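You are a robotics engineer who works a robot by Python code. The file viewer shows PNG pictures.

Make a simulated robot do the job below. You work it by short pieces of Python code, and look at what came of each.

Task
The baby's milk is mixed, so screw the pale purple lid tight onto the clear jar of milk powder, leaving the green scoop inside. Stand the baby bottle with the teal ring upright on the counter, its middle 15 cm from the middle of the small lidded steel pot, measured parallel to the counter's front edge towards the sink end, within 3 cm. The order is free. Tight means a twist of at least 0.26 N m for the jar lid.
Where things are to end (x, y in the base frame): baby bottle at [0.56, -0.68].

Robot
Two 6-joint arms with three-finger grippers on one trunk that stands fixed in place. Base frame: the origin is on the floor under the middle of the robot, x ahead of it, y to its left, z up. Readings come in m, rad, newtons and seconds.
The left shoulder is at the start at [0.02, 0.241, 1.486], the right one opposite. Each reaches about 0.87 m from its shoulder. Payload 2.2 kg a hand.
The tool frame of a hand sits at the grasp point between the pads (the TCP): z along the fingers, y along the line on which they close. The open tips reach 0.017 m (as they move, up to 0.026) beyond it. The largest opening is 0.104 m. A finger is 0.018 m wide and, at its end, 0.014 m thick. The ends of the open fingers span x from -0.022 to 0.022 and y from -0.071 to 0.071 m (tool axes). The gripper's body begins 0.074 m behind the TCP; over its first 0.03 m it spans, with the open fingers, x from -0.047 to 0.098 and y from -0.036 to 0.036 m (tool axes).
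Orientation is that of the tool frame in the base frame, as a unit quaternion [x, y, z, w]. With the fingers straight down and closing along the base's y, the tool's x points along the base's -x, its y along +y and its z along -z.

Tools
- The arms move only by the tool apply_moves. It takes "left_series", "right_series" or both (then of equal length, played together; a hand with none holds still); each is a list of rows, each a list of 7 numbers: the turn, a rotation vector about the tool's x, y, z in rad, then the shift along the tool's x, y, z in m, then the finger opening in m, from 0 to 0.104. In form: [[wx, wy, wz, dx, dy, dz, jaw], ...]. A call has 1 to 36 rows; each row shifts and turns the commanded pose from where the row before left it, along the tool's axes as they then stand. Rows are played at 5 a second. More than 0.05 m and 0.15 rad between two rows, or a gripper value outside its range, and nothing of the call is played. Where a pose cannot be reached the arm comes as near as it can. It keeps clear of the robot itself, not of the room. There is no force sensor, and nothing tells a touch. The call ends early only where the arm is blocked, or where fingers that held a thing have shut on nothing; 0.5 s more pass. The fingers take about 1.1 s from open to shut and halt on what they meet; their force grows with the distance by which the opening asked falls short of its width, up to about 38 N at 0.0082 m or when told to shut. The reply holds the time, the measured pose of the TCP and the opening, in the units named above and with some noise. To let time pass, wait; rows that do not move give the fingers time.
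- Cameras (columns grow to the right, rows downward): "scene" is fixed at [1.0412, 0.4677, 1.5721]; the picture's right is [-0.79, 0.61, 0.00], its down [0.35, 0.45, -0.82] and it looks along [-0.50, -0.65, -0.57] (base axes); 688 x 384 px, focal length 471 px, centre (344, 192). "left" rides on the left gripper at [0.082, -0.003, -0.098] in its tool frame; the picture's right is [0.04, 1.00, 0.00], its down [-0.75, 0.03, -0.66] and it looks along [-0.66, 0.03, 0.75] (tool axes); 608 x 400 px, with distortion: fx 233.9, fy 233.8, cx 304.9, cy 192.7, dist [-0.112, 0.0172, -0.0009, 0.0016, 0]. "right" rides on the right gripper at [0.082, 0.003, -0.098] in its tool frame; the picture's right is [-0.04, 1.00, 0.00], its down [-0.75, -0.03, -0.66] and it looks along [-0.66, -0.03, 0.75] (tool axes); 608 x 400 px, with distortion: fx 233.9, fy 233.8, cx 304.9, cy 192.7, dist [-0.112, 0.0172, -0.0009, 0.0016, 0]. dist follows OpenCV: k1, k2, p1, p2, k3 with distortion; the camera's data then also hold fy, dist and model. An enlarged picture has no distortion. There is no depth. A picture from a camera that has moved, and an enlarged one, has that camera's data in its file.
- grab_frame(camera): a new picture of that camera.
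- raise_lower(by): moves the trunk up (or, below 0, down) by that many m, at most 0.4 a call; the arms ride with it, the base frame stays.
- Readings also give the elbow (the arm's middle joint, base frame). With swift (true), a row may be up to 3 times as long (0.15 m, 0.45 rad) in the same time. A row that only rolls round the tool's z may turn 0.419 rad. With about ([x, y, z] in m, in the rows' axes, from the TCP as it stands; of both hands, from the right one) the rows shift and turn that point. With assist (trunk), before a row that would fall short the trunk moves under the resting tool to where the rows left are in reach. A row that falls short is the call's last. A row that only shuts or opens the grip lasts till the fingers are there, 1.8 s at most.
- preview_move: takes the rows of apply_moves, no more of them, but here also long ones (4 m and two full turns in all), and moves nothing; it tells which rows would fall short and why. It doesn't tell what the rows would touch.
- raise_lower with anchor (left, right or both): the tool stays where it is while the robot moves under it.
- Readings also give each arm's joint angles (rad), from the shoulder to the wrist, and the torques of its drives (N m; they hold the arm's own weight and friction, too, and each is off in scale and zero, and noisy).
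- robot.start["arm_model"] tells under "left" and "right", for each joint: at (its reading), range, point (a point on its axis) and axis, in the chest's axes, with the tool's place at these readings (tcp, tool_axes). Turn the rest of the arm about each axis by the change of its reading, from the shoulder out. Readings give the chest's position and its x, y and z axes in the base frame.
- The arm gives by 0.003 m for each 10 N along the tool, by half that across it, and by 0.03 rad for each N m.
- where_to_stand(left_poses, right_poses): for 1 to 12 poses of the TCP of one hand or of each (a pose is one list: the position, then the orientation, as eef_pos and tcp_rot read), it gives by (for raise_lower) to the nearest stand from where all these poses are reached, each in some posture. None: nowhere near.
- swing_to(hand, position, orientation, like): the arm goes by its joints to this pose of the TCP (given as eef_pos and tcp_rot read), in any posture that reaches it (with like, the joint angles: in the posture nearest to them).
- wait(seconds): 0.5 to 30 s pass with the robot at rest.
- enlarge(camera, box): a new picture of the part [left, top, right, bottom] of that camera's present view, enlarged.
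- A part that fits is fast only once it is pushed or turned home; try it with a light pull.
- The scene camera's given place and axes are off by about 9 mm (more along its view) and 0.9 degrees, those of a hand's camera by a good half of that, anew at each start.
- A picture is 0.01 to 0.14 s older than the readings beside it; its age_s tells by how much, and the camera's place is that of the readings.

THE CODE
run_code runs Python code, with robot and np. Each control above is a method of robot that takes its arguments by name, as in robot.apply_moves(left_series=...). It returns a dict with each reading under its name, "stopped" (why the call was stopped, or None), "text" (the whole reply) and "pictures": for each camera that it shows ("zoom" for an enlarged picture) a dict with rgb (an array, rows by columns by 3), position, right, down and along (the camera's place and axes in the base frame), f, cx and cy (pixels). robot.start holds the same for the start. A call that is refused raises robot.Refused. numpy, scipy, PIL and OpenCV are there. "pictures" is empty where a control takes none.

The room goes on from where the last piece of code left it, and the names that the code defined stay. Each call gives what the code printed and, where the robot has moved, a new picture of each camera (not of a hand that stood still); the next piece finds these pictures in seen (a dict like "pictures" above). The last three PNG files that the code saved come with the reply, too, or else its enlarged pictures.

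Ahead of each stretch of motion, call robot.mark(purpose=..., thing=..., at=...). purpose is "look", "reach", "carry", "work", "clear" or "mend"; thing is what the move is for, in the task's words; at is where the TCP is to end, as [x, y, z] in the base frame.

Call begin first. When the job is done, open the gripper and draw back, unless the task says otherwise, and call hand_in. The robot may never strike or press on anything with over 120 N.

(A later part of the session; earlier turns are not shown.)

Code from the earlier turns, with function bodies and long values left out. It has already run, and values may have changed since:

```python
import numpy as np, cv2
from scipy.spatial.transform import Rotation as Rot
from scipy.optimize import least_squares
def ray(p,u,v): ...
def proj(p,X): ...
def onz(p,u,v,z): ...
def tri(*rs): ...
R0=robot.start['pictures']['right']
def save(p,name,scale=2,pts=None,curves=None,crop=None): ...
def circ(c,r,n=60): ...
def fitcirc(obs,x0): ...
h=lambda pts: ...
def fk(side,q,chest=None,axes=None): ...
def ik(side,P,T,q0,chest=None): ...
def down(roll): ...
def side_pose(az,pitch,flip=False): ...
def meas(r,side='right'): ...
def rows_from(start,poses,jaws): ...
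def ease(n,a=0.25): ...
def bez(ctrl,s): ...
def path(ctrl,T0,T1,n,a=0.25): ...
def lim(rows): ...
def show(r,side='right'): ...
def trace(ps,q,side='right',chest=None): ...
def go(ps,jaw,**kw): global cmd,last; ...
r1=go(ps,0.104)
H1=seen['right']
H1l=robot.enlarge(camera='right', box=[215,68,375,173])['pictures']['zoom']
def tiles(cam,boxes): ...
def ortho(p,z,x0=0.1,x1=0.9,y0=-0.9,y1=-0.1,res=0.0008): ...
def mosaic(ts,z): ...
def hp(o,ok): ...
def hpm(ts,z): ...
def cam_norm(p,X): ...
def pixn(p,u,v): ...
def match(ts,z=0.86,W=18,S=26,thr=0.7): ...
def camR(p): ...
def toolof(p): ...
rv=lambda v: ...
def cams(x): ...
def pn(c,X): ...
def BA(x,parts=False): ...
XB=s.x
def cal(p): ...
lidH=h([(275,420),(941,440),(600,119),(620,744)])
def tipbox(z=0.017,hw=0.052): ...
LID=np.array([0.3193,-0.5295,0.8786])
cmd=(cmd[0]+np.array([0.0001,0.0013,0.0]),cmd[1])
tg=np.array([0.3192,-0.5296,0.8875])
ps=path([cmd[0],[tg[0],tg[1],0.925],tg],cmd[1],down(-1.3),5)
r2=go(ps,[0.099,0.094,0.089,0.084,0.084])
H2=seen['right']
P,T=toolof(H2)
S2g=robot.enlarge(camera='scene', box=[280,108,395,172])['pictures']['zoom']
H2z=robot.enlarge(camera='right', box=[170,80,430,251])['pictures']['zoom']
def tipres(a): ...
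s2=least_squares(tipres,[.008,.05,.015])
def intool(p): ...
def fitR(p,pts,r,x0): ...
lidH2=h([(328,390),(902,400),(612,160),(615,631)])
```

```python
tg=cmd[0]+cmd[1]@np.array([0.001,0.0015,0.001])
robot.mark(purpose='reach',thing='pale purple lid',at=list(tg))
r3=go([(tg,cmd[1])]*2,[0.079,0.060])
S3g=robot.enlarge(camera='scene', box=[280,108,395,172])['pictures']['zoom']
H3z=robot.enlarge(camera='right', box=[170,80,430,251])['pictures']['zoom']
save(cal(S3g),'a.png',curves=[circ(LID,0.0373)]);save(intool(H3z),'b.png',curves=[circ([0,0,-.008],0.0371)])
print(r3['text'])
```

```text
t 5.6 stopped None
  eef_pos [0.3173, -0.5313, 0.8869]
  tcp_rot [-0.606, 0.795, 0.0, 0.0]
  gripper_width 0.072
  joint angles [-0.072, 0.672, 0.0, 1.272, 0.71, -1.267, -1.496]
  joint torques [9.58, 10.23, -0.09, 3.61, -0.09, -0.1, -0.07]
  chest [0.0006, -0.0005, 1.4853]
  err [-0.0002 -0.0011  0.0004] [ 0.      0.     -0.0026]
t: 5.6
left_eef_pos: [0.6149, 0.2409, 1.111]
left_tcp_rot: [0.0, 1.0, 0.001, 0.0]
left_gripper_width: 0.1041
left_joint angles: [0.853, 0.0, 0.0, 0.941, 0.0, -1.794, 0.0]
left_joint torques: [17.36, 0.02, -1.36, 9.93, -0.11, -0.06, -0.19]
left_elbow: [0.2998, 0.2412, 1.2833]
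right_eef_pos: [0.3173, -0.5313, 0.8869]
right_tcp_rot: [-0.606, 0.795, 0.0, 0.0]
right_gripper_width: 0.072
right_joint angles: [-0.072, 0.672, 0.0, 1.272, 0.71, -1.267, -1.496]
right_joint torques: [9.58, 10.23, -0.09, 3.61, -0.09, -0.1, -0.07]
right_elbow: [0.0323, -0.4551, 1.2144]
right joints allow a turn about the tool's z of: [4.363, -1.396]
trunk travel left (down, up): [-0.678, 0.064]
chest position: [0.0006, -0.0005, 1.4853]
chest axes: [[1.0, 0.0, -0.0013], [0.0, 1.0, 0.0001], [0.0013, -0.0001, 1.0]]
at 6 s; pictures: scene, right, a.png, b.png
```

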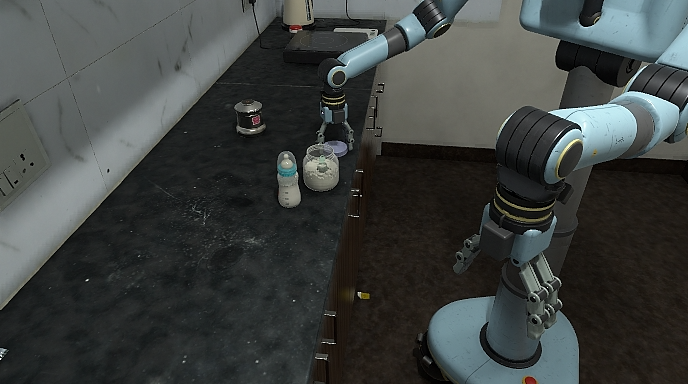

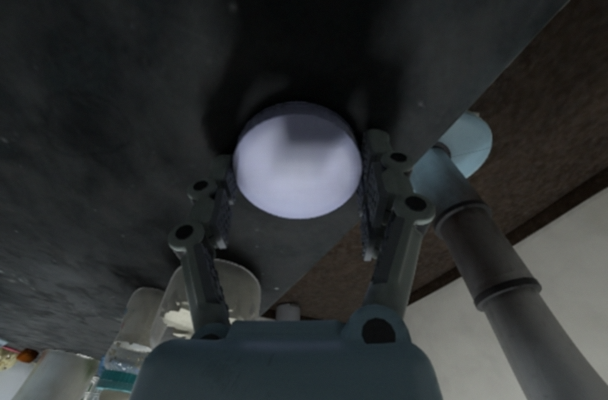

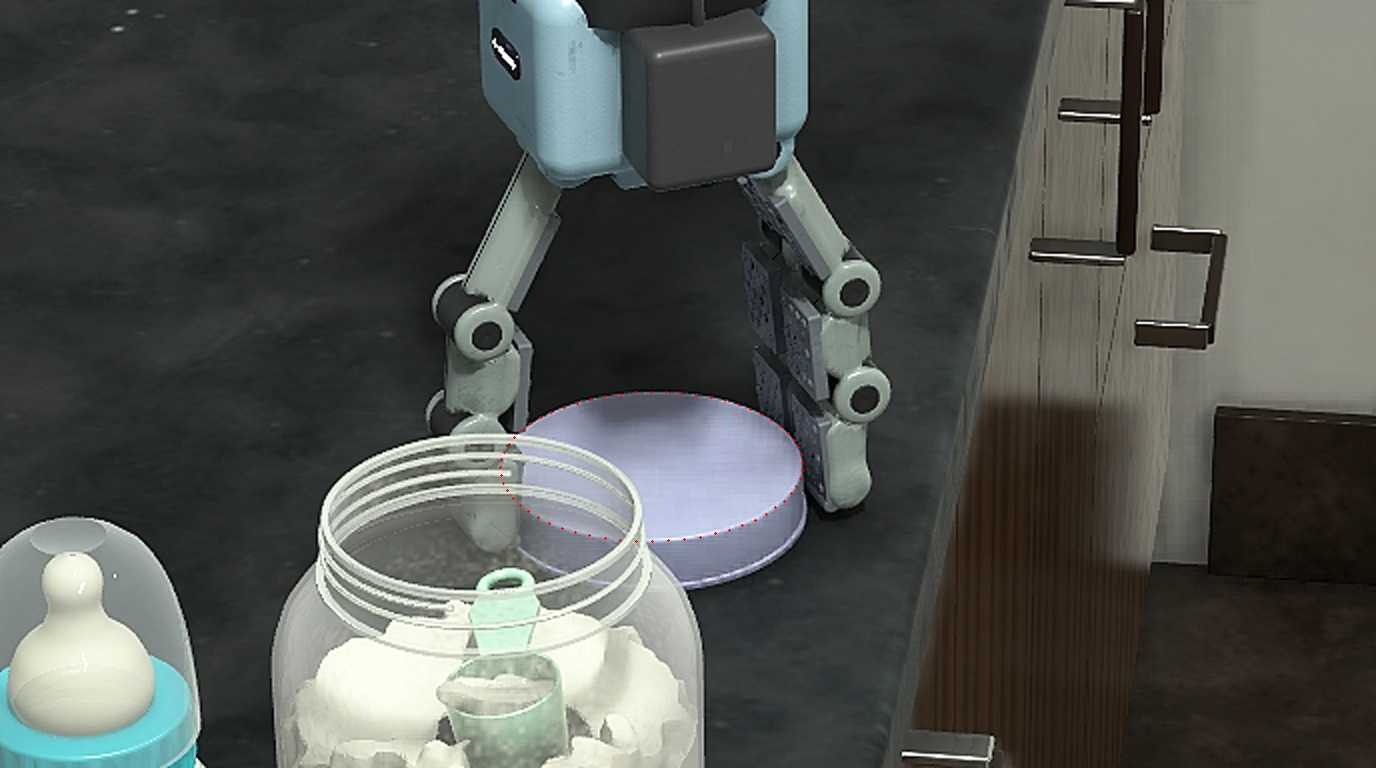

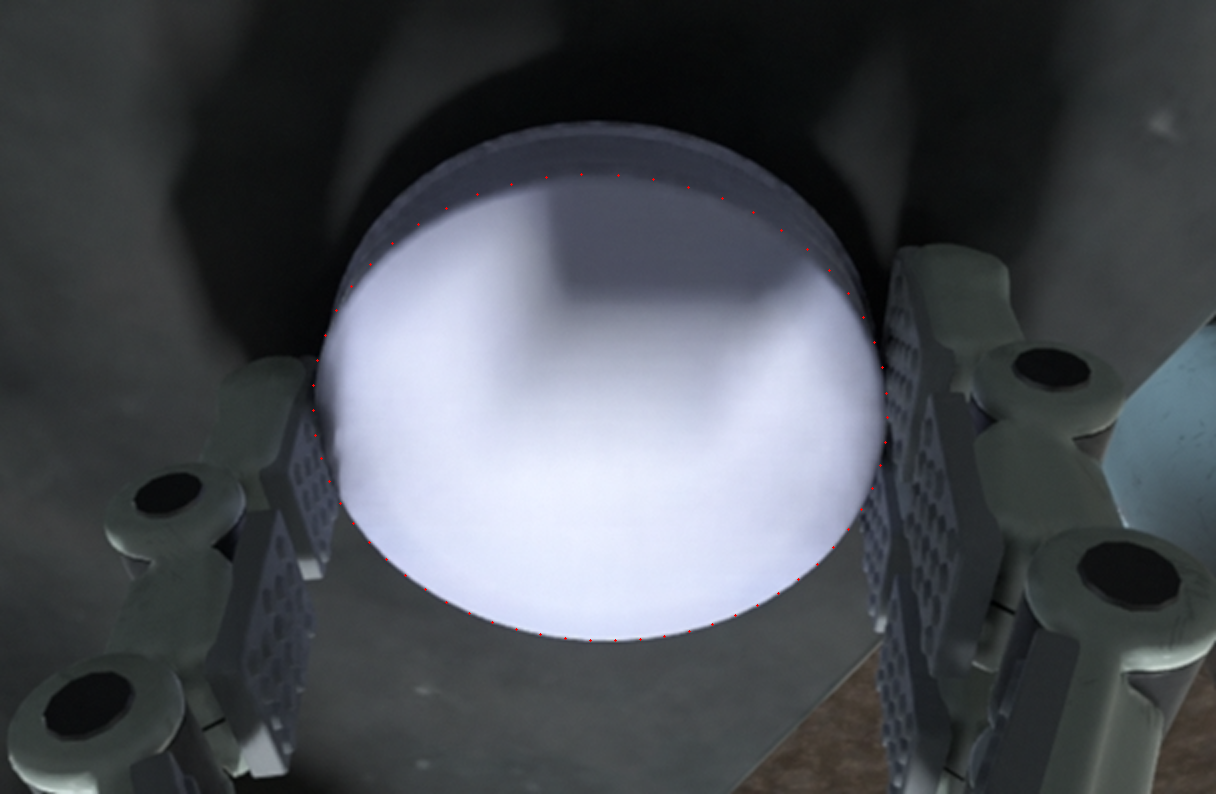

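```python
JAR=np.array([0.4472,-0.4142,0.9625])
tg=np.array([JAR[0],JAR[1],1.012])
c0=cmd[0]
ps=path([c0,[c0[0],c0[1],1.01],[c0[0]+.02,c0[1]+.02,1.05],[tg[0],tg[1],1.055],tg],cmd[1],down(-2.75),13)
for p,t in ps: print(p,round(np.hypot(*(p-JAR)[:2]),3))
rows=rows_from(cmd,ps,0.06);print(lim(rows));pv=robot.preview_move(right_series=rows)['text'];print(pv)
ok=all(p[2]>1.0 or np.hypot(*(p-JAR)[:2])>0.125 for p,t in ps)
if pv.startswith('every') and ok:
    robot.mark(purpose='carry',thing='pale purple lid',at=[JAR[0],JAR[1],0.976])
    r4=go(ps,0.06)
    S4g=robot.enlarge(camera='scene', box=[265,105,380,169])['pictures']['zoom']
    H4z=robot.enlarge(camera='right', box=[170,60,430,231])['pictures']['zoom']
    P,T=toolof(H4z);print(P)
    cv=[circ(JAR,0.035),circ(P-[0,0,.008],0.0371)]
    save(cal(S4g),'a.png',curves=cv);save(cal(H4z),'b.png',curves=cv)
```

```text
[ 0.3175 -0.5301  0.8942] 0.174
[ 0.318  -0.5296  0.9157] 0.173
[ 0.3206 -0.5272  0.947 ] 0.17
[ 0.3277 -0.5206  0.9798] 0.16
[ 0.3396 -0.5097  1.0047] 0.144
[ 0.3559 -0.495   1.0223] 0.122
[ 0.3758 -0.4773  1.0334] 0.095
[ 0.3975 -0.458   1.0383] 0.066
[ 0.4186 -0.4393  1.0374] 0.038
[ 0.4361 -0.4239  1.0307] 0.015
[ 0.4448 -0.4163  1.0217] 0.003
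[ 0.447  -0.4143  1.0146] 0.0
[ 0.4472 -0.4142  1.012 ] 0.0
(np.float64(0.14842519685039401), np.float64(0.03427527340527969))
every row is in reach
t 8.7 stopped None
  eef_pos [0.4467, -0.4143, 1.0113]
  tcp_rot [0.981, -0.194, 0.003, 0.0]
  gripper_width 0.072
  joint angles [0.262, 0.447, 0.0, 1.482, 0.438, -1.747, -2.789]
  joint torques [17.52, 6.84, -0.06, 5.44, -0.03, 0.0, -0.02]
  chest [0.0006, -0.0006, 1.4853]
  err [-0.0005 -0.0001 -0.0007] [ 0.0012  0.0059 -0.0011]
[ 0.4473 -0.4148  1.0113]
at 9 s; pictures: scene, right, a.png, b.png
```

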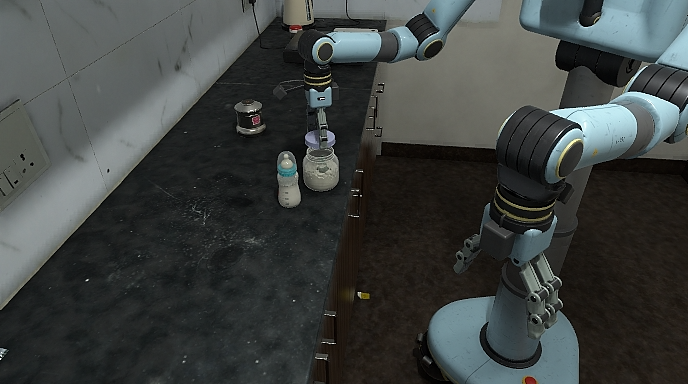

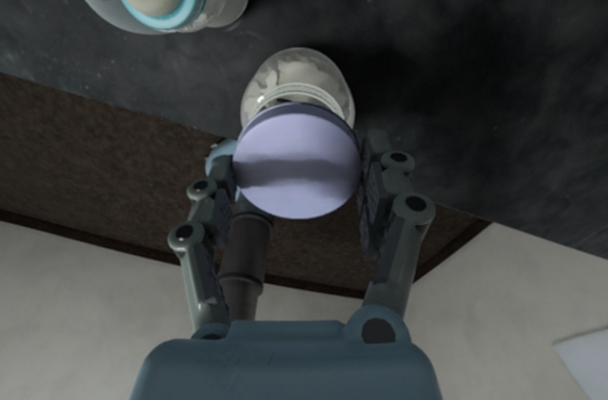

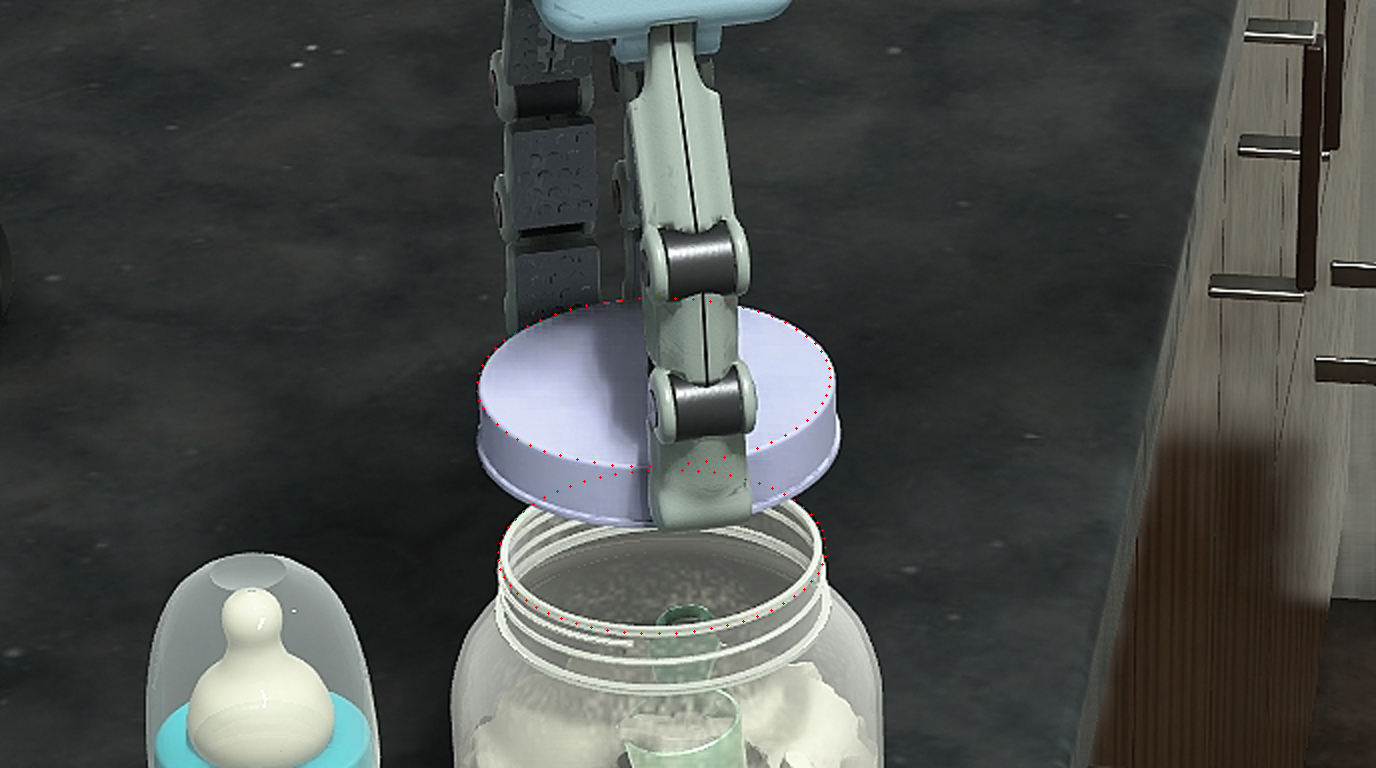

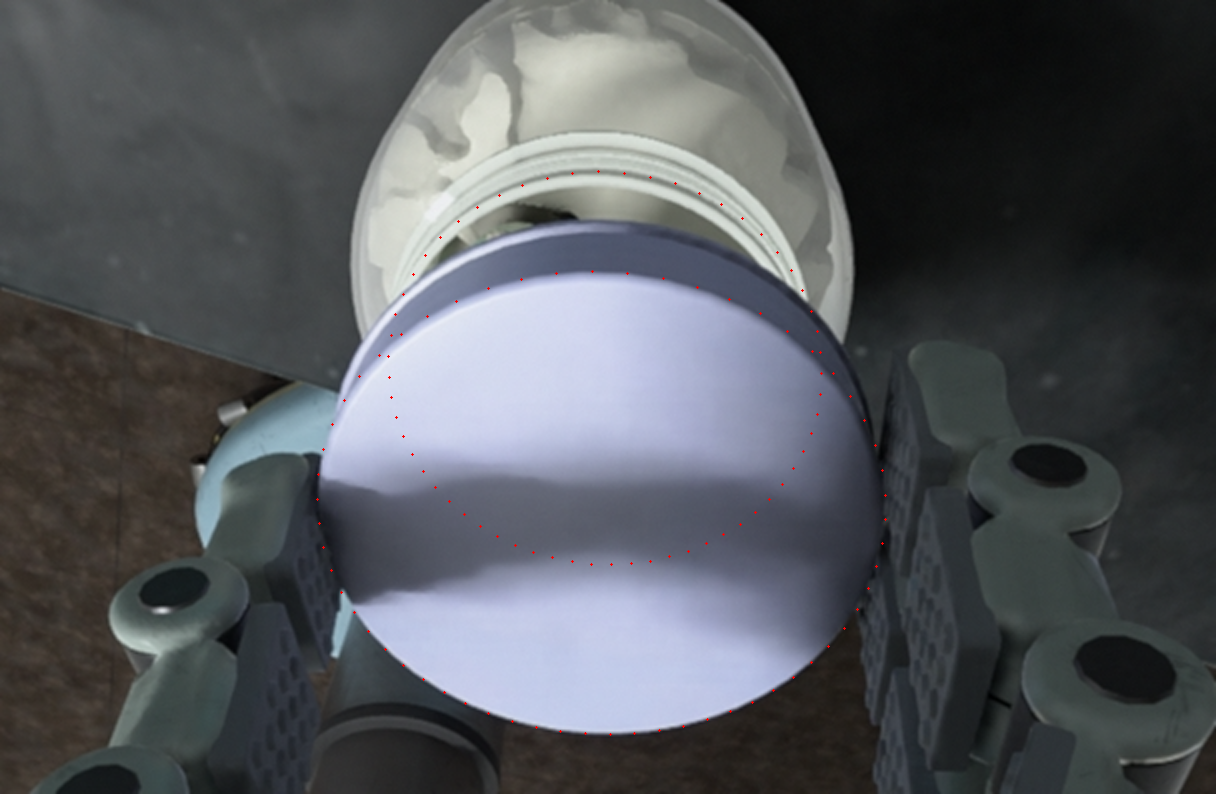

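```python
def jac(q):
    q=np.array(q,float);P,T,_=fk('right',q);J=np.zeros((6,7))
    for i in (0,1,3,4,5,6):
        d=q.copy();d[i]+=1e-5;p,t,_=fk('right',d)
        J[:3,i]=(p-P)/1e-5;J[3:,i]=Rot.from_matrix(t@T.T).as_rotvec()/1e-5
    return J
def force(r,ref):
    J=jac(r['right_joint angles']);d=np.array(r['right_joint torques'])-np.array(ref['right_joint torques'])
    idx=[0,1,3,4,5];w=np.array([1/.7,1/.7,1/.4,1/.2,1/.2])
    F=np.linalg.lstsq(J[:3,idx].T*w[:,None],d[idx]*w,rcond=None)[0]
    return F,d[6]
tg=np.array([cmd[0][0]+0.0007,cmd[0][1]+0.0006,0.976])
robot.mark(purpose='carry',thing='pale purple lid',at=list(tg))
ps=[(np.array([tg[0],tg[1],z]),cmd[1]) for z in (1.004,0.993,0.985,0.980,0.976)]
r5=go(ps,0.06);print(force(r5,r4))
def look(n=''):
    S=robot.enlarge(camera='scene', box=[265,130,380,194])['pictures']['zoom']
    H=robot.enlarge(camera='right', box=[170,60,430,231])['pictures']['zoom']
    P,T=toolof(H);print('tool',P)
    cv=[circ(P-[0,0,.008],0.0371)]
    save(cal(S),'a.png',curves=cv);save(intool(H),'b.png',curves=[circ([0,0,-.008],0.0371)])
    return S,H
S5,H5=look()
```

```text
t 10.6 stopped None
  eef_pos [0.4471, -0.415, 0.9774]
  tcp_rot [0.981, -0.195, 0.003, 0.0]
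  gripper_width 0.072
  joint angles [0.26, 0.414, 0.0, 1.386, 0.401, -1.656, -2.822]
  joint torques [14.89, 5.31, -0.04, 4.5, 0.02, -0.17, -0.03]
  chest [0.0005, -0.0001, 1.4854]
  err [-0.0008 -0.0014  0.0014] [0.0012 0.0059 0.0008]
(array([-0.8458,  0.8806, -3.9619]), np.float64(-0.009999999999999998))
tool [ 0.4473 -0.4145  0.9767]
at 12 s; pictures: scene, right, a.png, b.png
```

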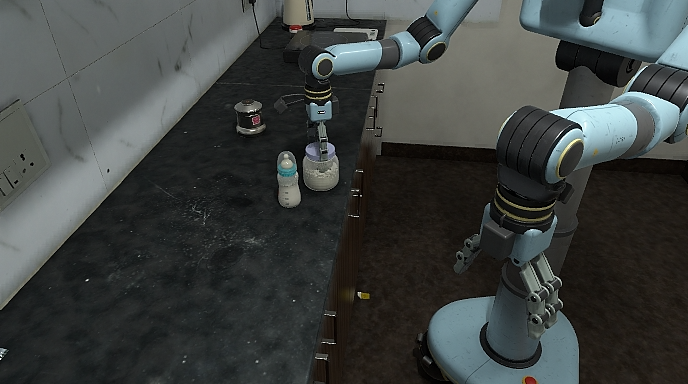

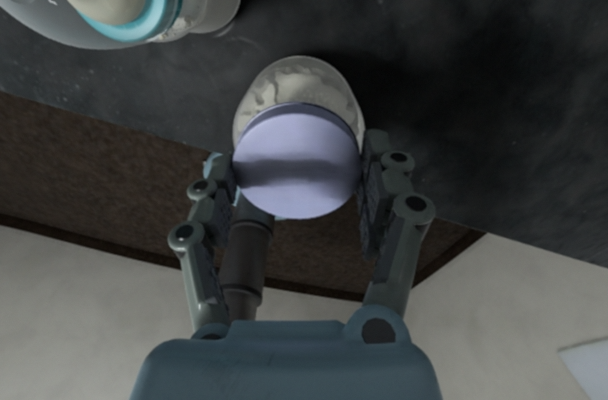

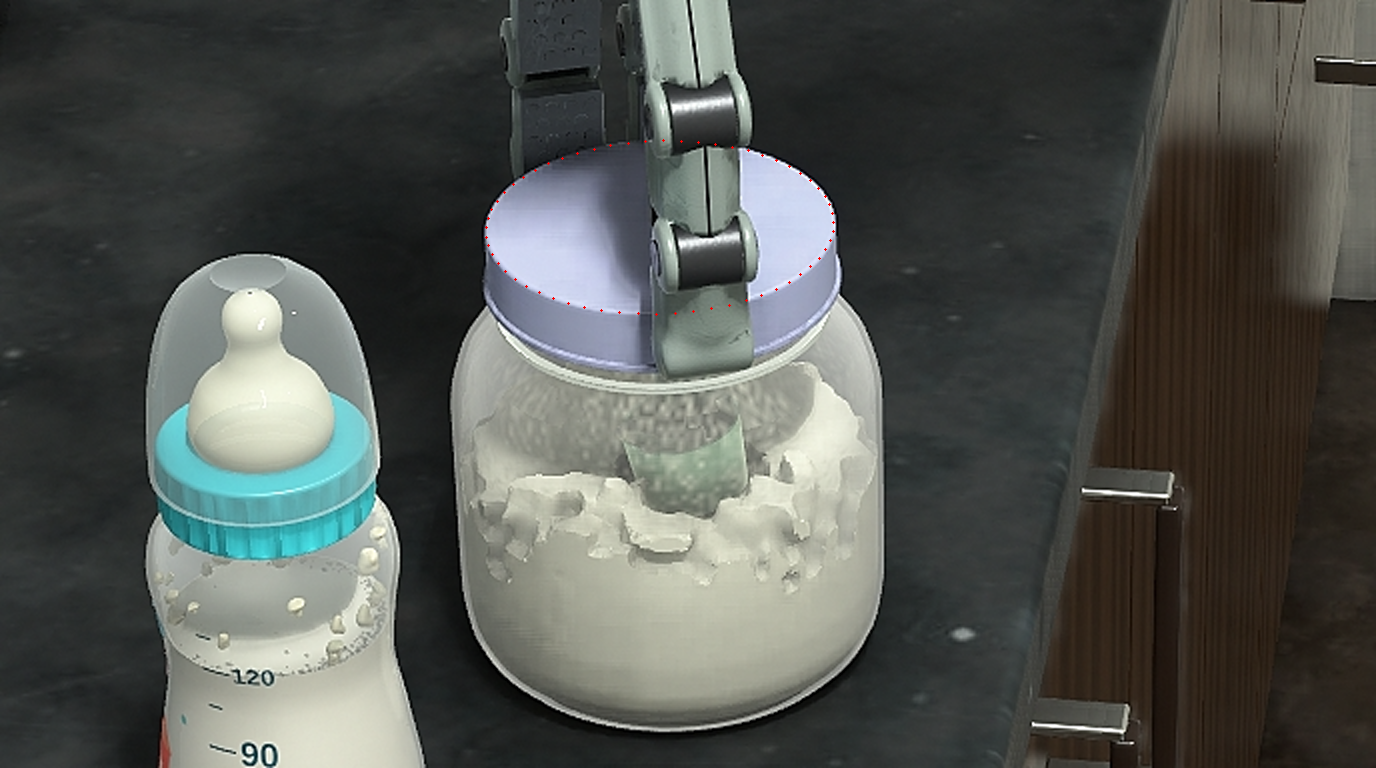

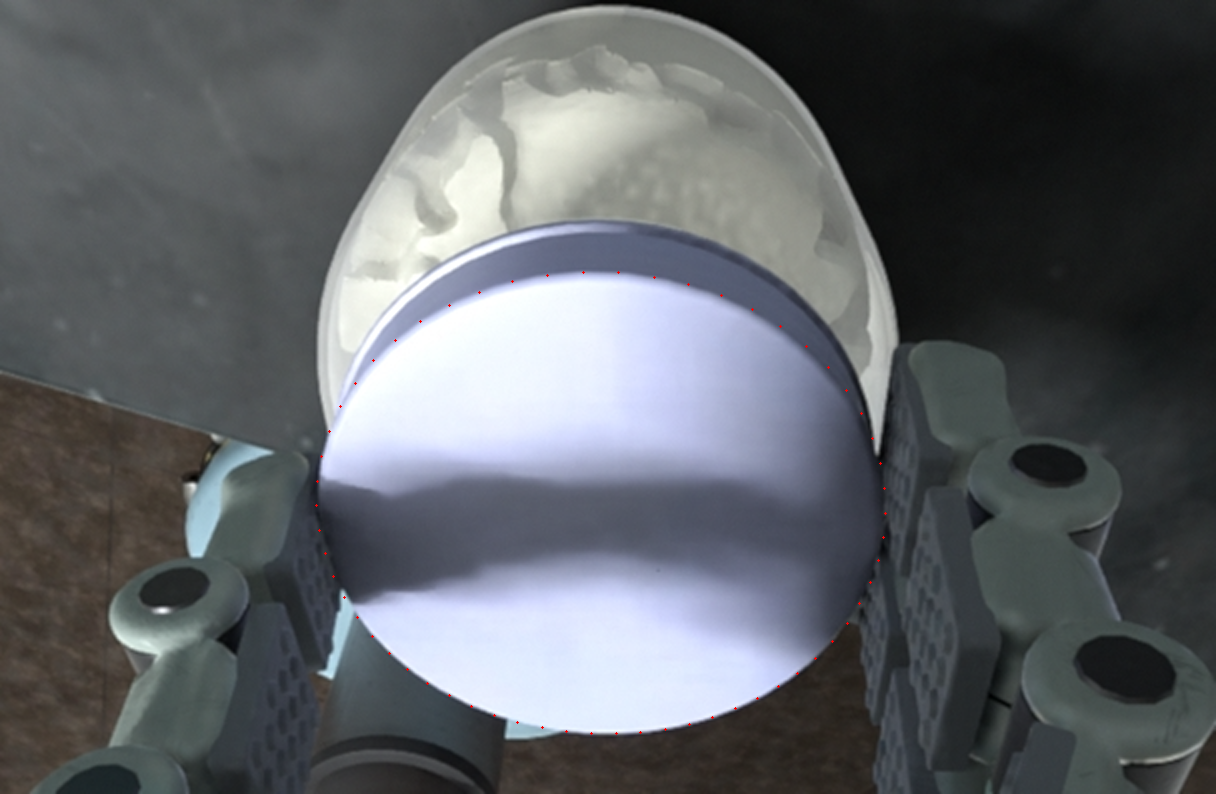

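```python
roll=-2.75
def screw(drolls,dzs):
    global roll
    ps=[];p=cmd[0].copy()
    for a,b in zip(drolls,dzs):
        roll+=a;p=p-[0,0,b];ps.append((p.copy(),down(roll)))
    r=go(ps,0.06);print('roll',roll,'cmd z',cmd[0][2],force(r,r4));return r
robot.mark(purpose='work',thing='pale purple lid',at=[cmd[0][0],cmd[0][1],0.972])
r6=screw([0.07]+[0.149]*13,[0.001,0.001]+[0.0001]*12)
S6,H6=look()
```

```text
t 15.2 stopped None
  eef_pos [0.4474, -0.4142, 0.9762]
  tcp_rot [-0.364, 0.931, -0.001, 0.0]
  gripper_width 0.072
  joint angles [0.264, 0.41, 0.0, 1.377, 0.394, -1.656, -0.822]
  joint torques [14.99, 5.63, 0.01, 4.06, 0.14, 0.38, 0.0]
  chest [-0.0015, -0.0004, 1.4859]
  err [-0.0005 -0.0006  0.0034] [ 0.0019  0.0007 -0.0024]
roll -0.7429999999999999 cmd z 0.9728000000000001 (array([ 1.5831,  0.47  , -6.6373]), np.float64(0.02))
tool [ 0.4478 -0.4141  0.9756]
at 16 s; pictures: scene, right, a.png, b.png
```

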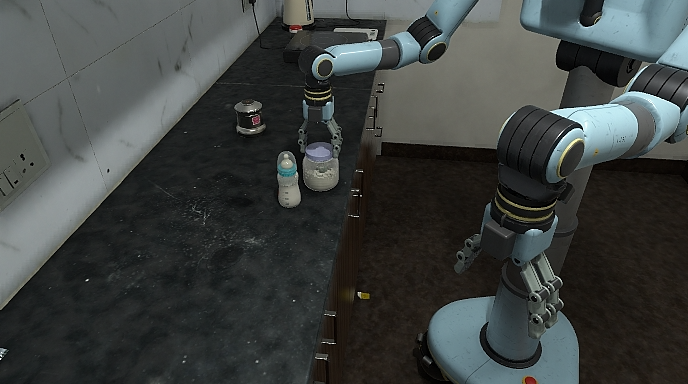

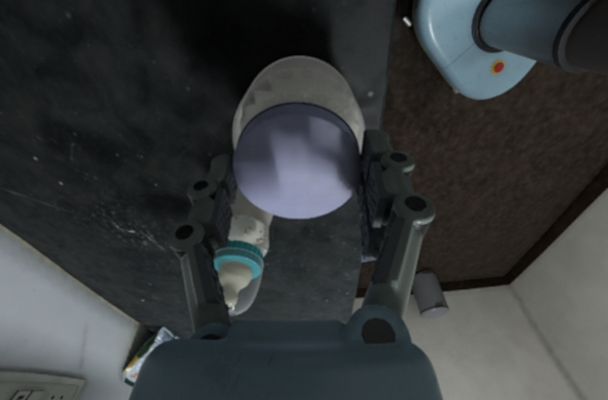

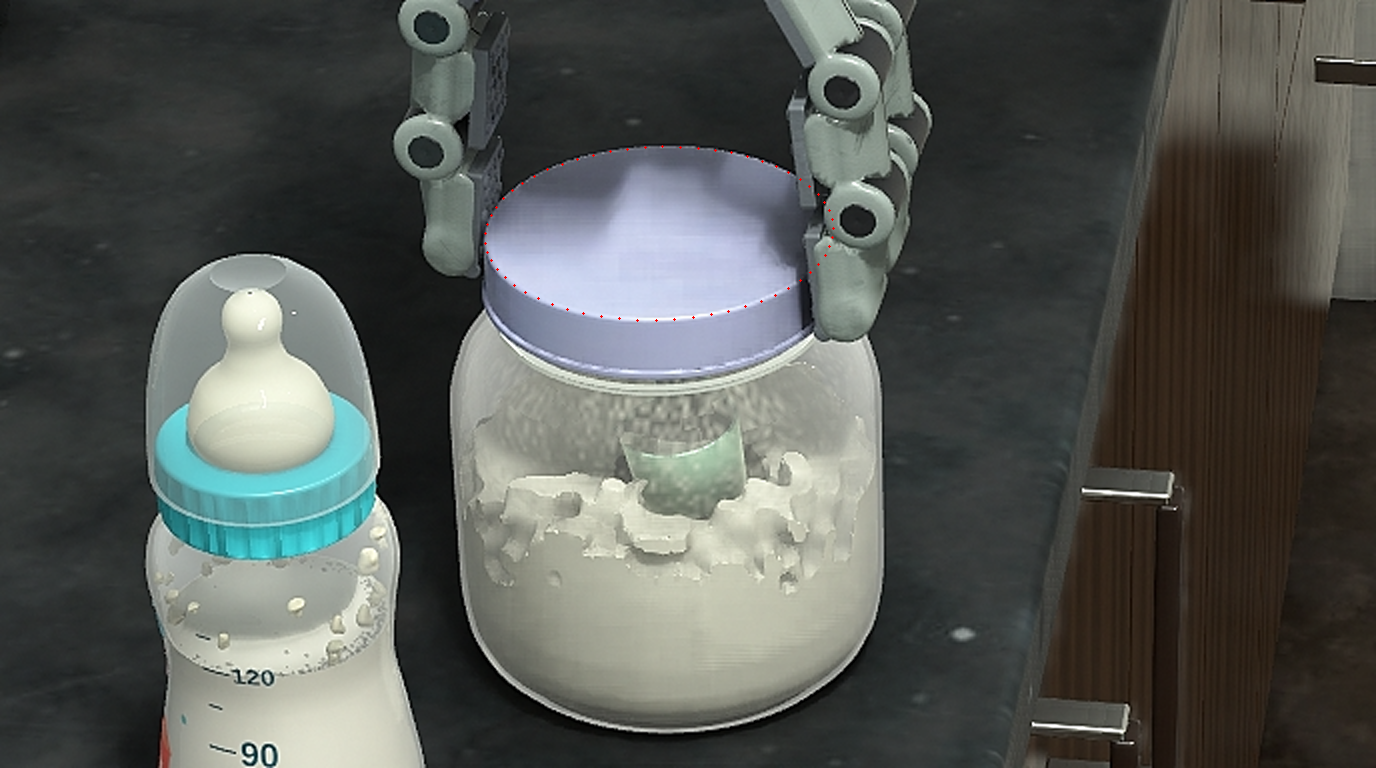

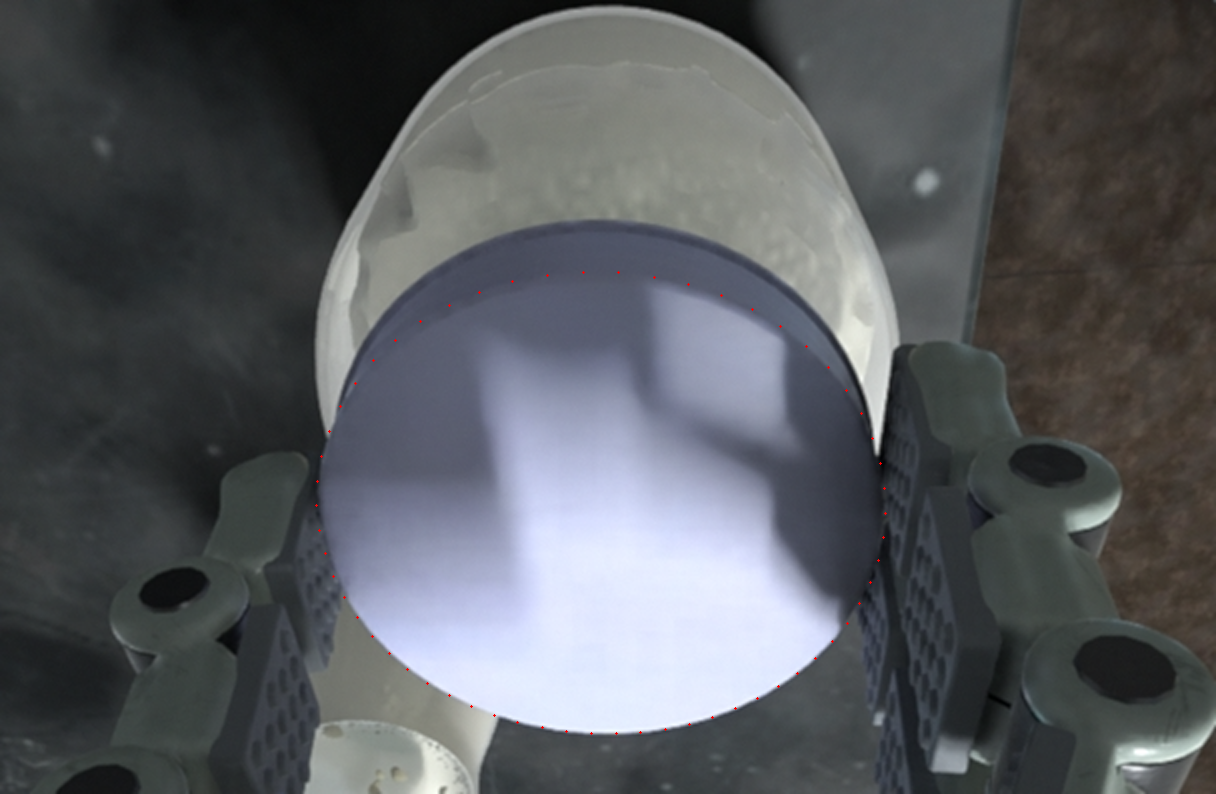

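```python
robot.mark(purpose='work',thing='pale purple lid',at=[cmd[0][0],cmd[0][1],0.973])
r7=screw([0.149]*15,[0.0003]*15)
S7,H7=look()
```

```text
t 20.0 stopped None
  eef_pos [0.4474, -0.4141, 0.9751]
  tcp_rot [0.677, 0.736, -0.001, -0.001]
  gripper_width 0.072
  joint angles [0.271, 0.407, 0.0, 1.365, 0.393, -1.651, 1.407]
  joint torques [9.88, 4.78, 0.02, 2.14, -0.43, 0.51, 0.01]
  chest [-0.0009, 0.0012, 1.4857]
  err [-0.0005 -0.0005  0.0068] [ 0.0028  0.0001 -0.0047]
roll 1.4920000000000002 cmd z 0.9683000000000006 (array([  1.6102,  -1.2992, -15.2136]), np.float64(0.03))
tool [ 0.4499 -0.414   0.9748]
at 21 s; pictures: scene, right, a.png, b.png
```

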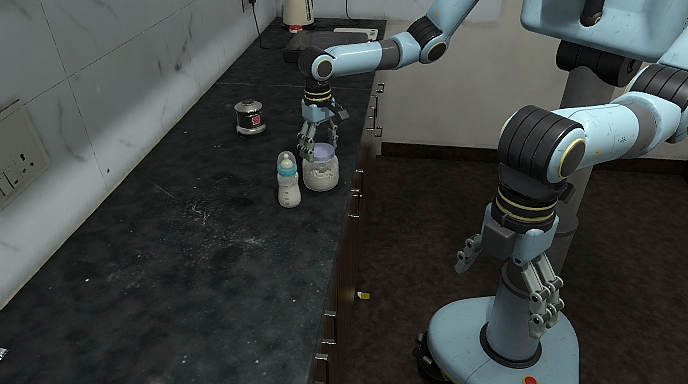

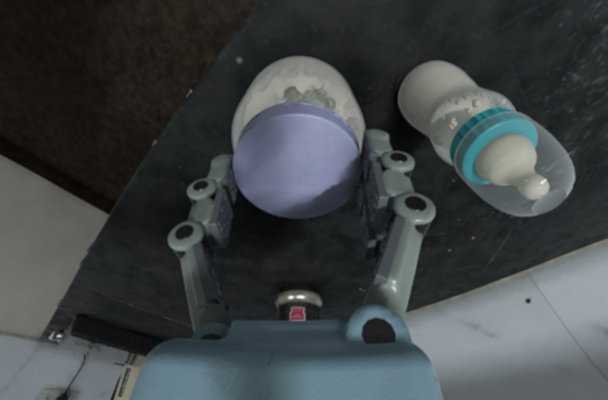

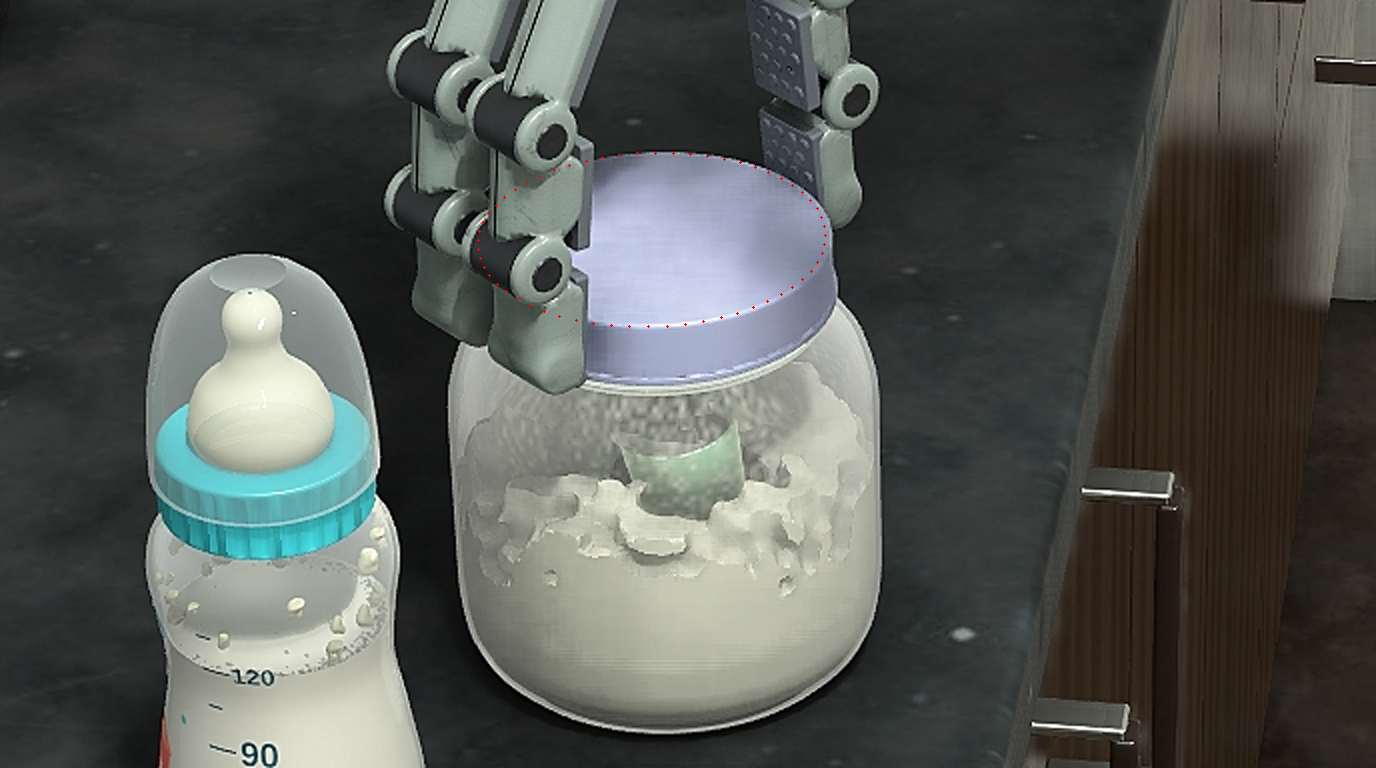

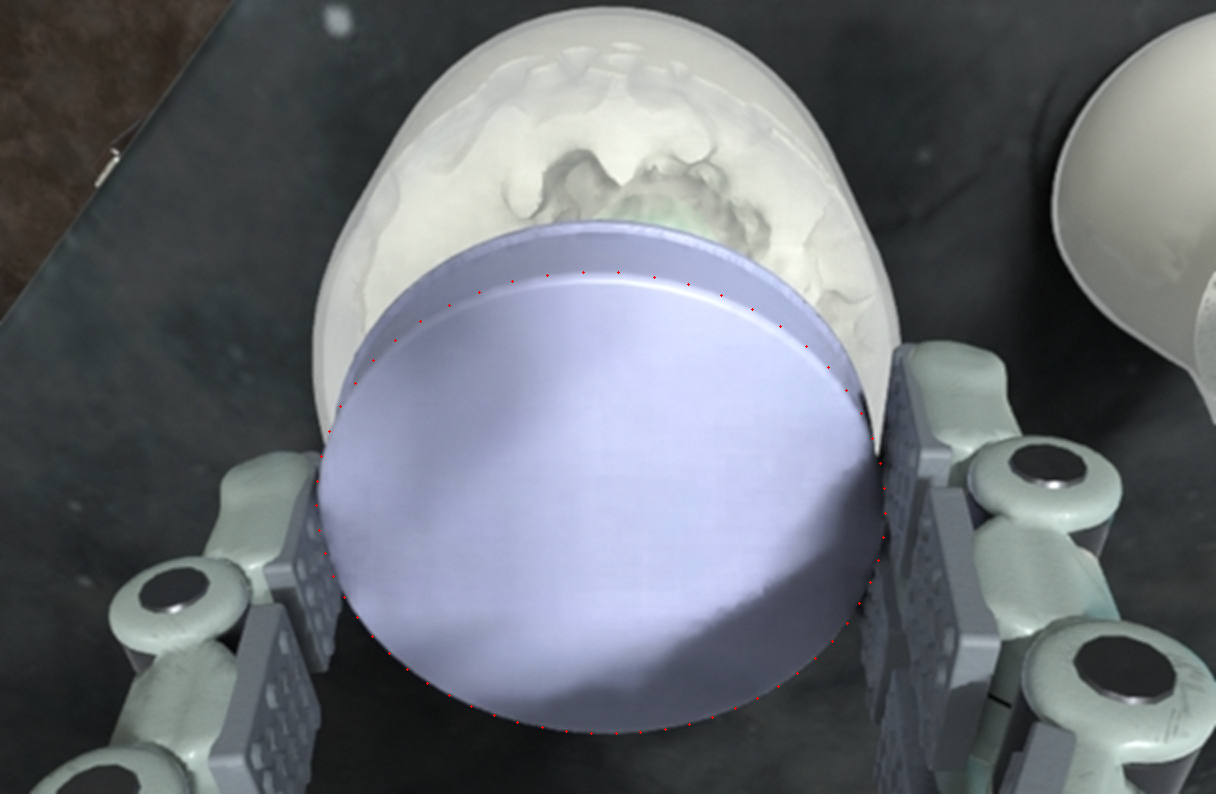

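```python
def jarturn(Sa,Sb):
    f=lambda S:(lambda g:g-cv2.GaussianBlur(g,(0,0),5))(cv2.cvtColor(S['rgb'],cv2.COLOR_RGB2GRAY).astype(np.float32))
    a,b=f(Sa),f(Sb);t=a[255:300,295:375];c=cv2.matchTemplate(b[247:308,235:435],t,cv2.TM_CCOEFF_NORMED)
    i,j=np.unravel_index(c.argmax(),c.shape);return -(j-60)/100.,float(c.max())
print(jarturn(S5,S7))
robot.mark(purpose='work',thing='pale purple lid',at=[cmd[0][0],cmd[0][1],0.973])
Sp=S7
for dr,dz in (([0.14]*4,[0.0014]*4),([0.14]*3,[0.0001]*3),([0.14]*3,[0.0001]*3)):
    r=screw(dr,dz)
    Sn=robot.enlarge(camera='scene', box=[265,130,380,194])['pictures']['zoom'];jt=jarturn(Sp,Sn);print('jar turn',jt);Sp=Sn
    if r['stopped'] or abs(r['right_joint torques'][6])>0.13 or abs(jt[0])>0.05 or jt[1]<0.4: break
S8,H8=look();print(r['text'])
```

```text
(np.float64(0.03), 0.7331019043922424)
t 22.6 stopped None
  eef_pos [0.449, -0.4139, 0.9742]
  tcp_rot [0.85, 0.526, -0.002, 0.0]
  gripper_width 0.072
  joint angles [0.278, 0.405, 0.0, 1.353, 0.387, -1.649, 1.948]
  joint torques [4.77, 3.12, -0.03, -0.3, 0.12, 0.44, 0.33]
  chest [-0.0022, 0.0022, 1.4864]
  err [ 0.0011 -0.0003  0.0115] [ 0.0021 -0.0034 -0.0187]
roll 2.0520000000000005 cmd z 0.9627000000000008 (array([  0.8914,   0.3811, -24.3281]), np.float64(0.35000000000000003))
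jar turn (np.float64(0.17), 0.5923656225204468)
tool [ 0.4502 -0.4138  0.9747]
t: 22.6
left_eef_pos: [0.6136, 0.2419, 1.1117]
left_tcp_rot: [0.0, 1.0, 0.0, 0.001]
left_gripper_width: 0.1041
left_joint angles: [0.852, 0.0, 0.0, 0.946, 0.0, -1.796, 0.0]
left_joint torques: [17.88, -0.61, -1.21, 9.85, -0.15, 0.02, -0.14]
left_elbow: [0.2974, 0.2447, 1.2815]
right_eef_pos: [0.449, -0.4139, 0.9742]
right_tcp_rot: [0.85, 0.526, -0.002, 0.0]
right_gripper_width: 0.072
right_joint angles: [0.278, 0.405, 0.0, 1.353, 0.387, -1.649, 1.948]
right_joint torques: [4.77, 3.12, -0.03, -0.3, 0.12, 0.44, 0.33]
right_elbow: [0.1346, -0.3761, 1.1882]
right joints allow a turn about the tool's z of: [1.047, -4.887]
trunk travel left (down, up): [-0.678, 0.064]
chest position: [-0.0022, 0.0022, 1.4864]
chest axes: [[1.0, -0.0001, 0.0004], [0.0001, 1.0, -0.0013], [-0.0004, 0.0013, 1.0]]
at 24 s; pictures: scene, right, a.png, b.png
```

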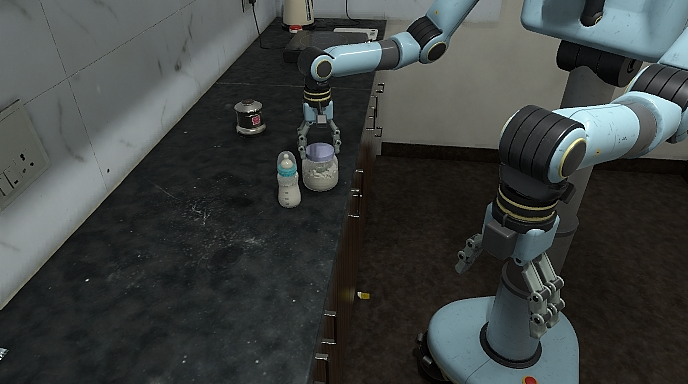

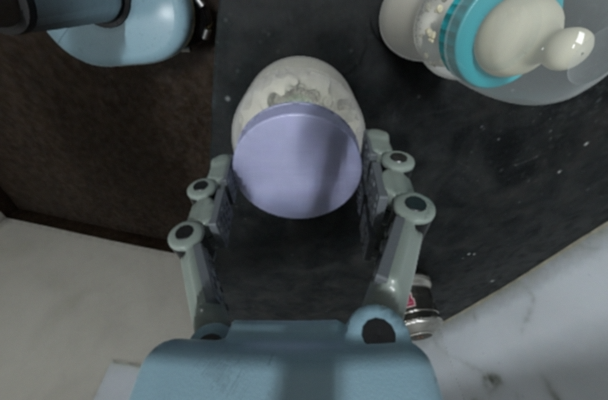

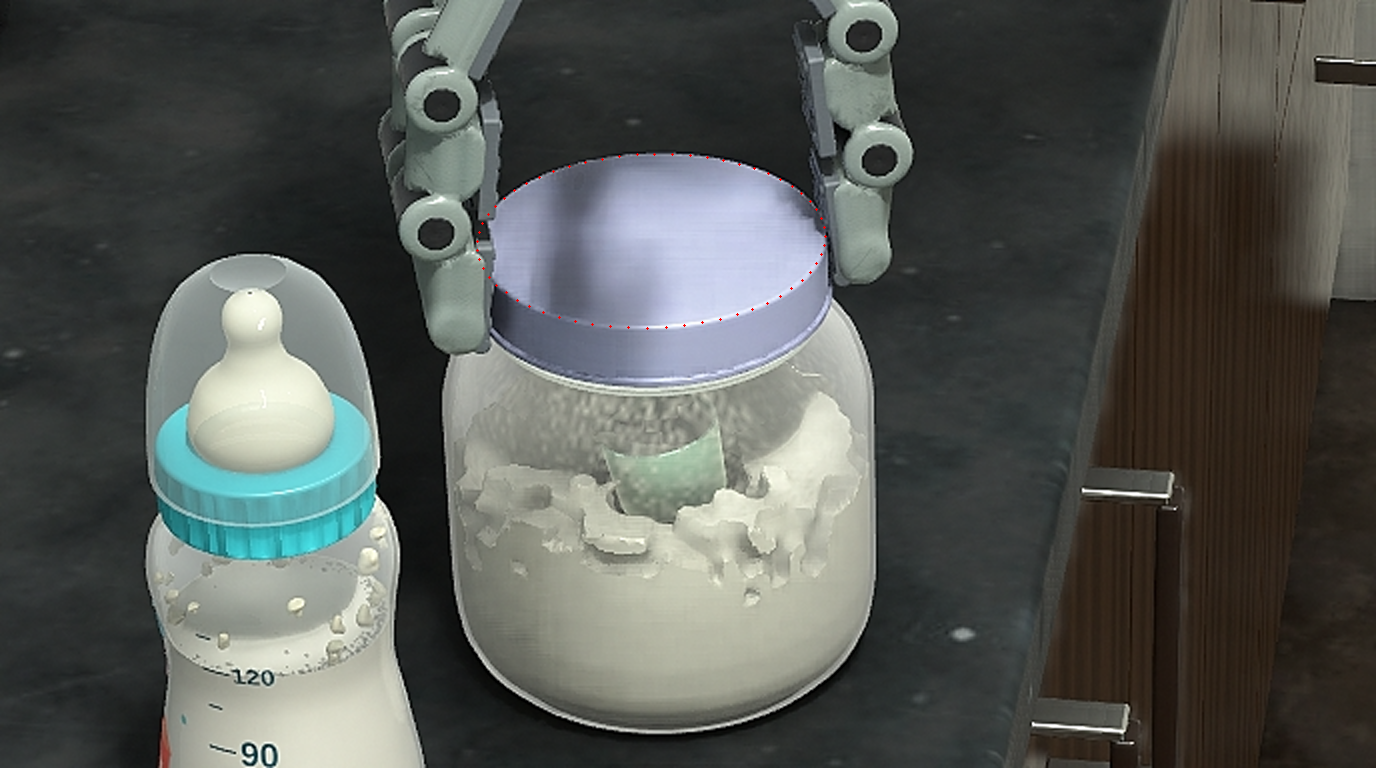

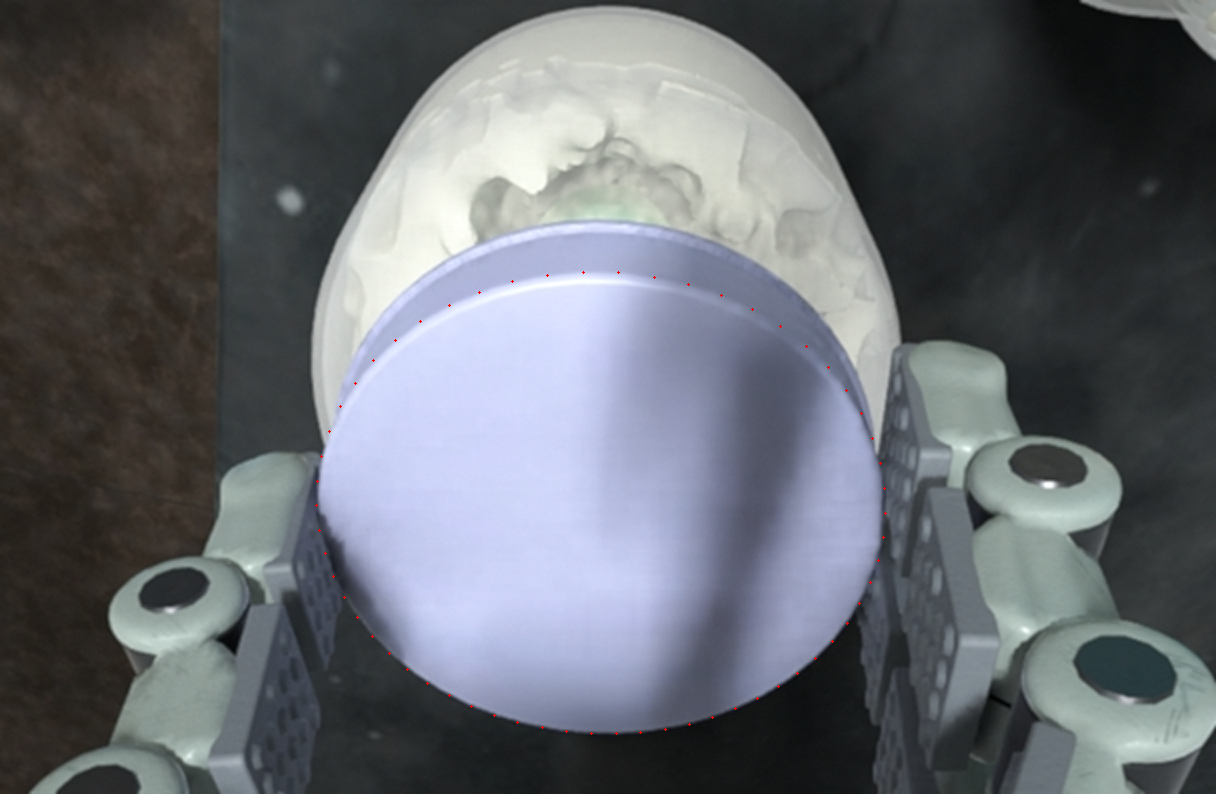

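```python
robot.mark(purpose='work',thing='pale purple lid',at=[cmd[0][0],cmd[0][1],0.974])
r9=screw([0.0,0.01,0.05,0.05],[0.0035,0.003,0.0,0.0])
S9,H9=look();print(jarturn(S8,S9))
```

```text
t 25.5 stopped None
  eef_pos [0.4489, -0.4139, 0.974]
  tcp_rot [0.878, 0.479, 0.0, 0.0]
  gripper_width 0.072
  joint angles [0.276, 0.407, 0.0, 1.351, 0.394, -1.642, 2.056]
  joint torques [-3.48, 1.98, 0.02, -2.84, 0.02, 0.6, 0.25]
  chest [-0.0017, 0.0027, 1.4853]
  err [ 0.001  -0.0003  0.0178] [ 0.      0.     -0.0193]
roll 2.162 cmd z 0.9562000000000008 (array([  0.5084,  -0.0693, -36.5866]), np.float64(0.27))
tool [ 0.4496 -0.4143  0.9737]
(np.float64(0.01), 0.7864775657653809)
at 26 s; pictures: scene, right, a.png, b.png
```

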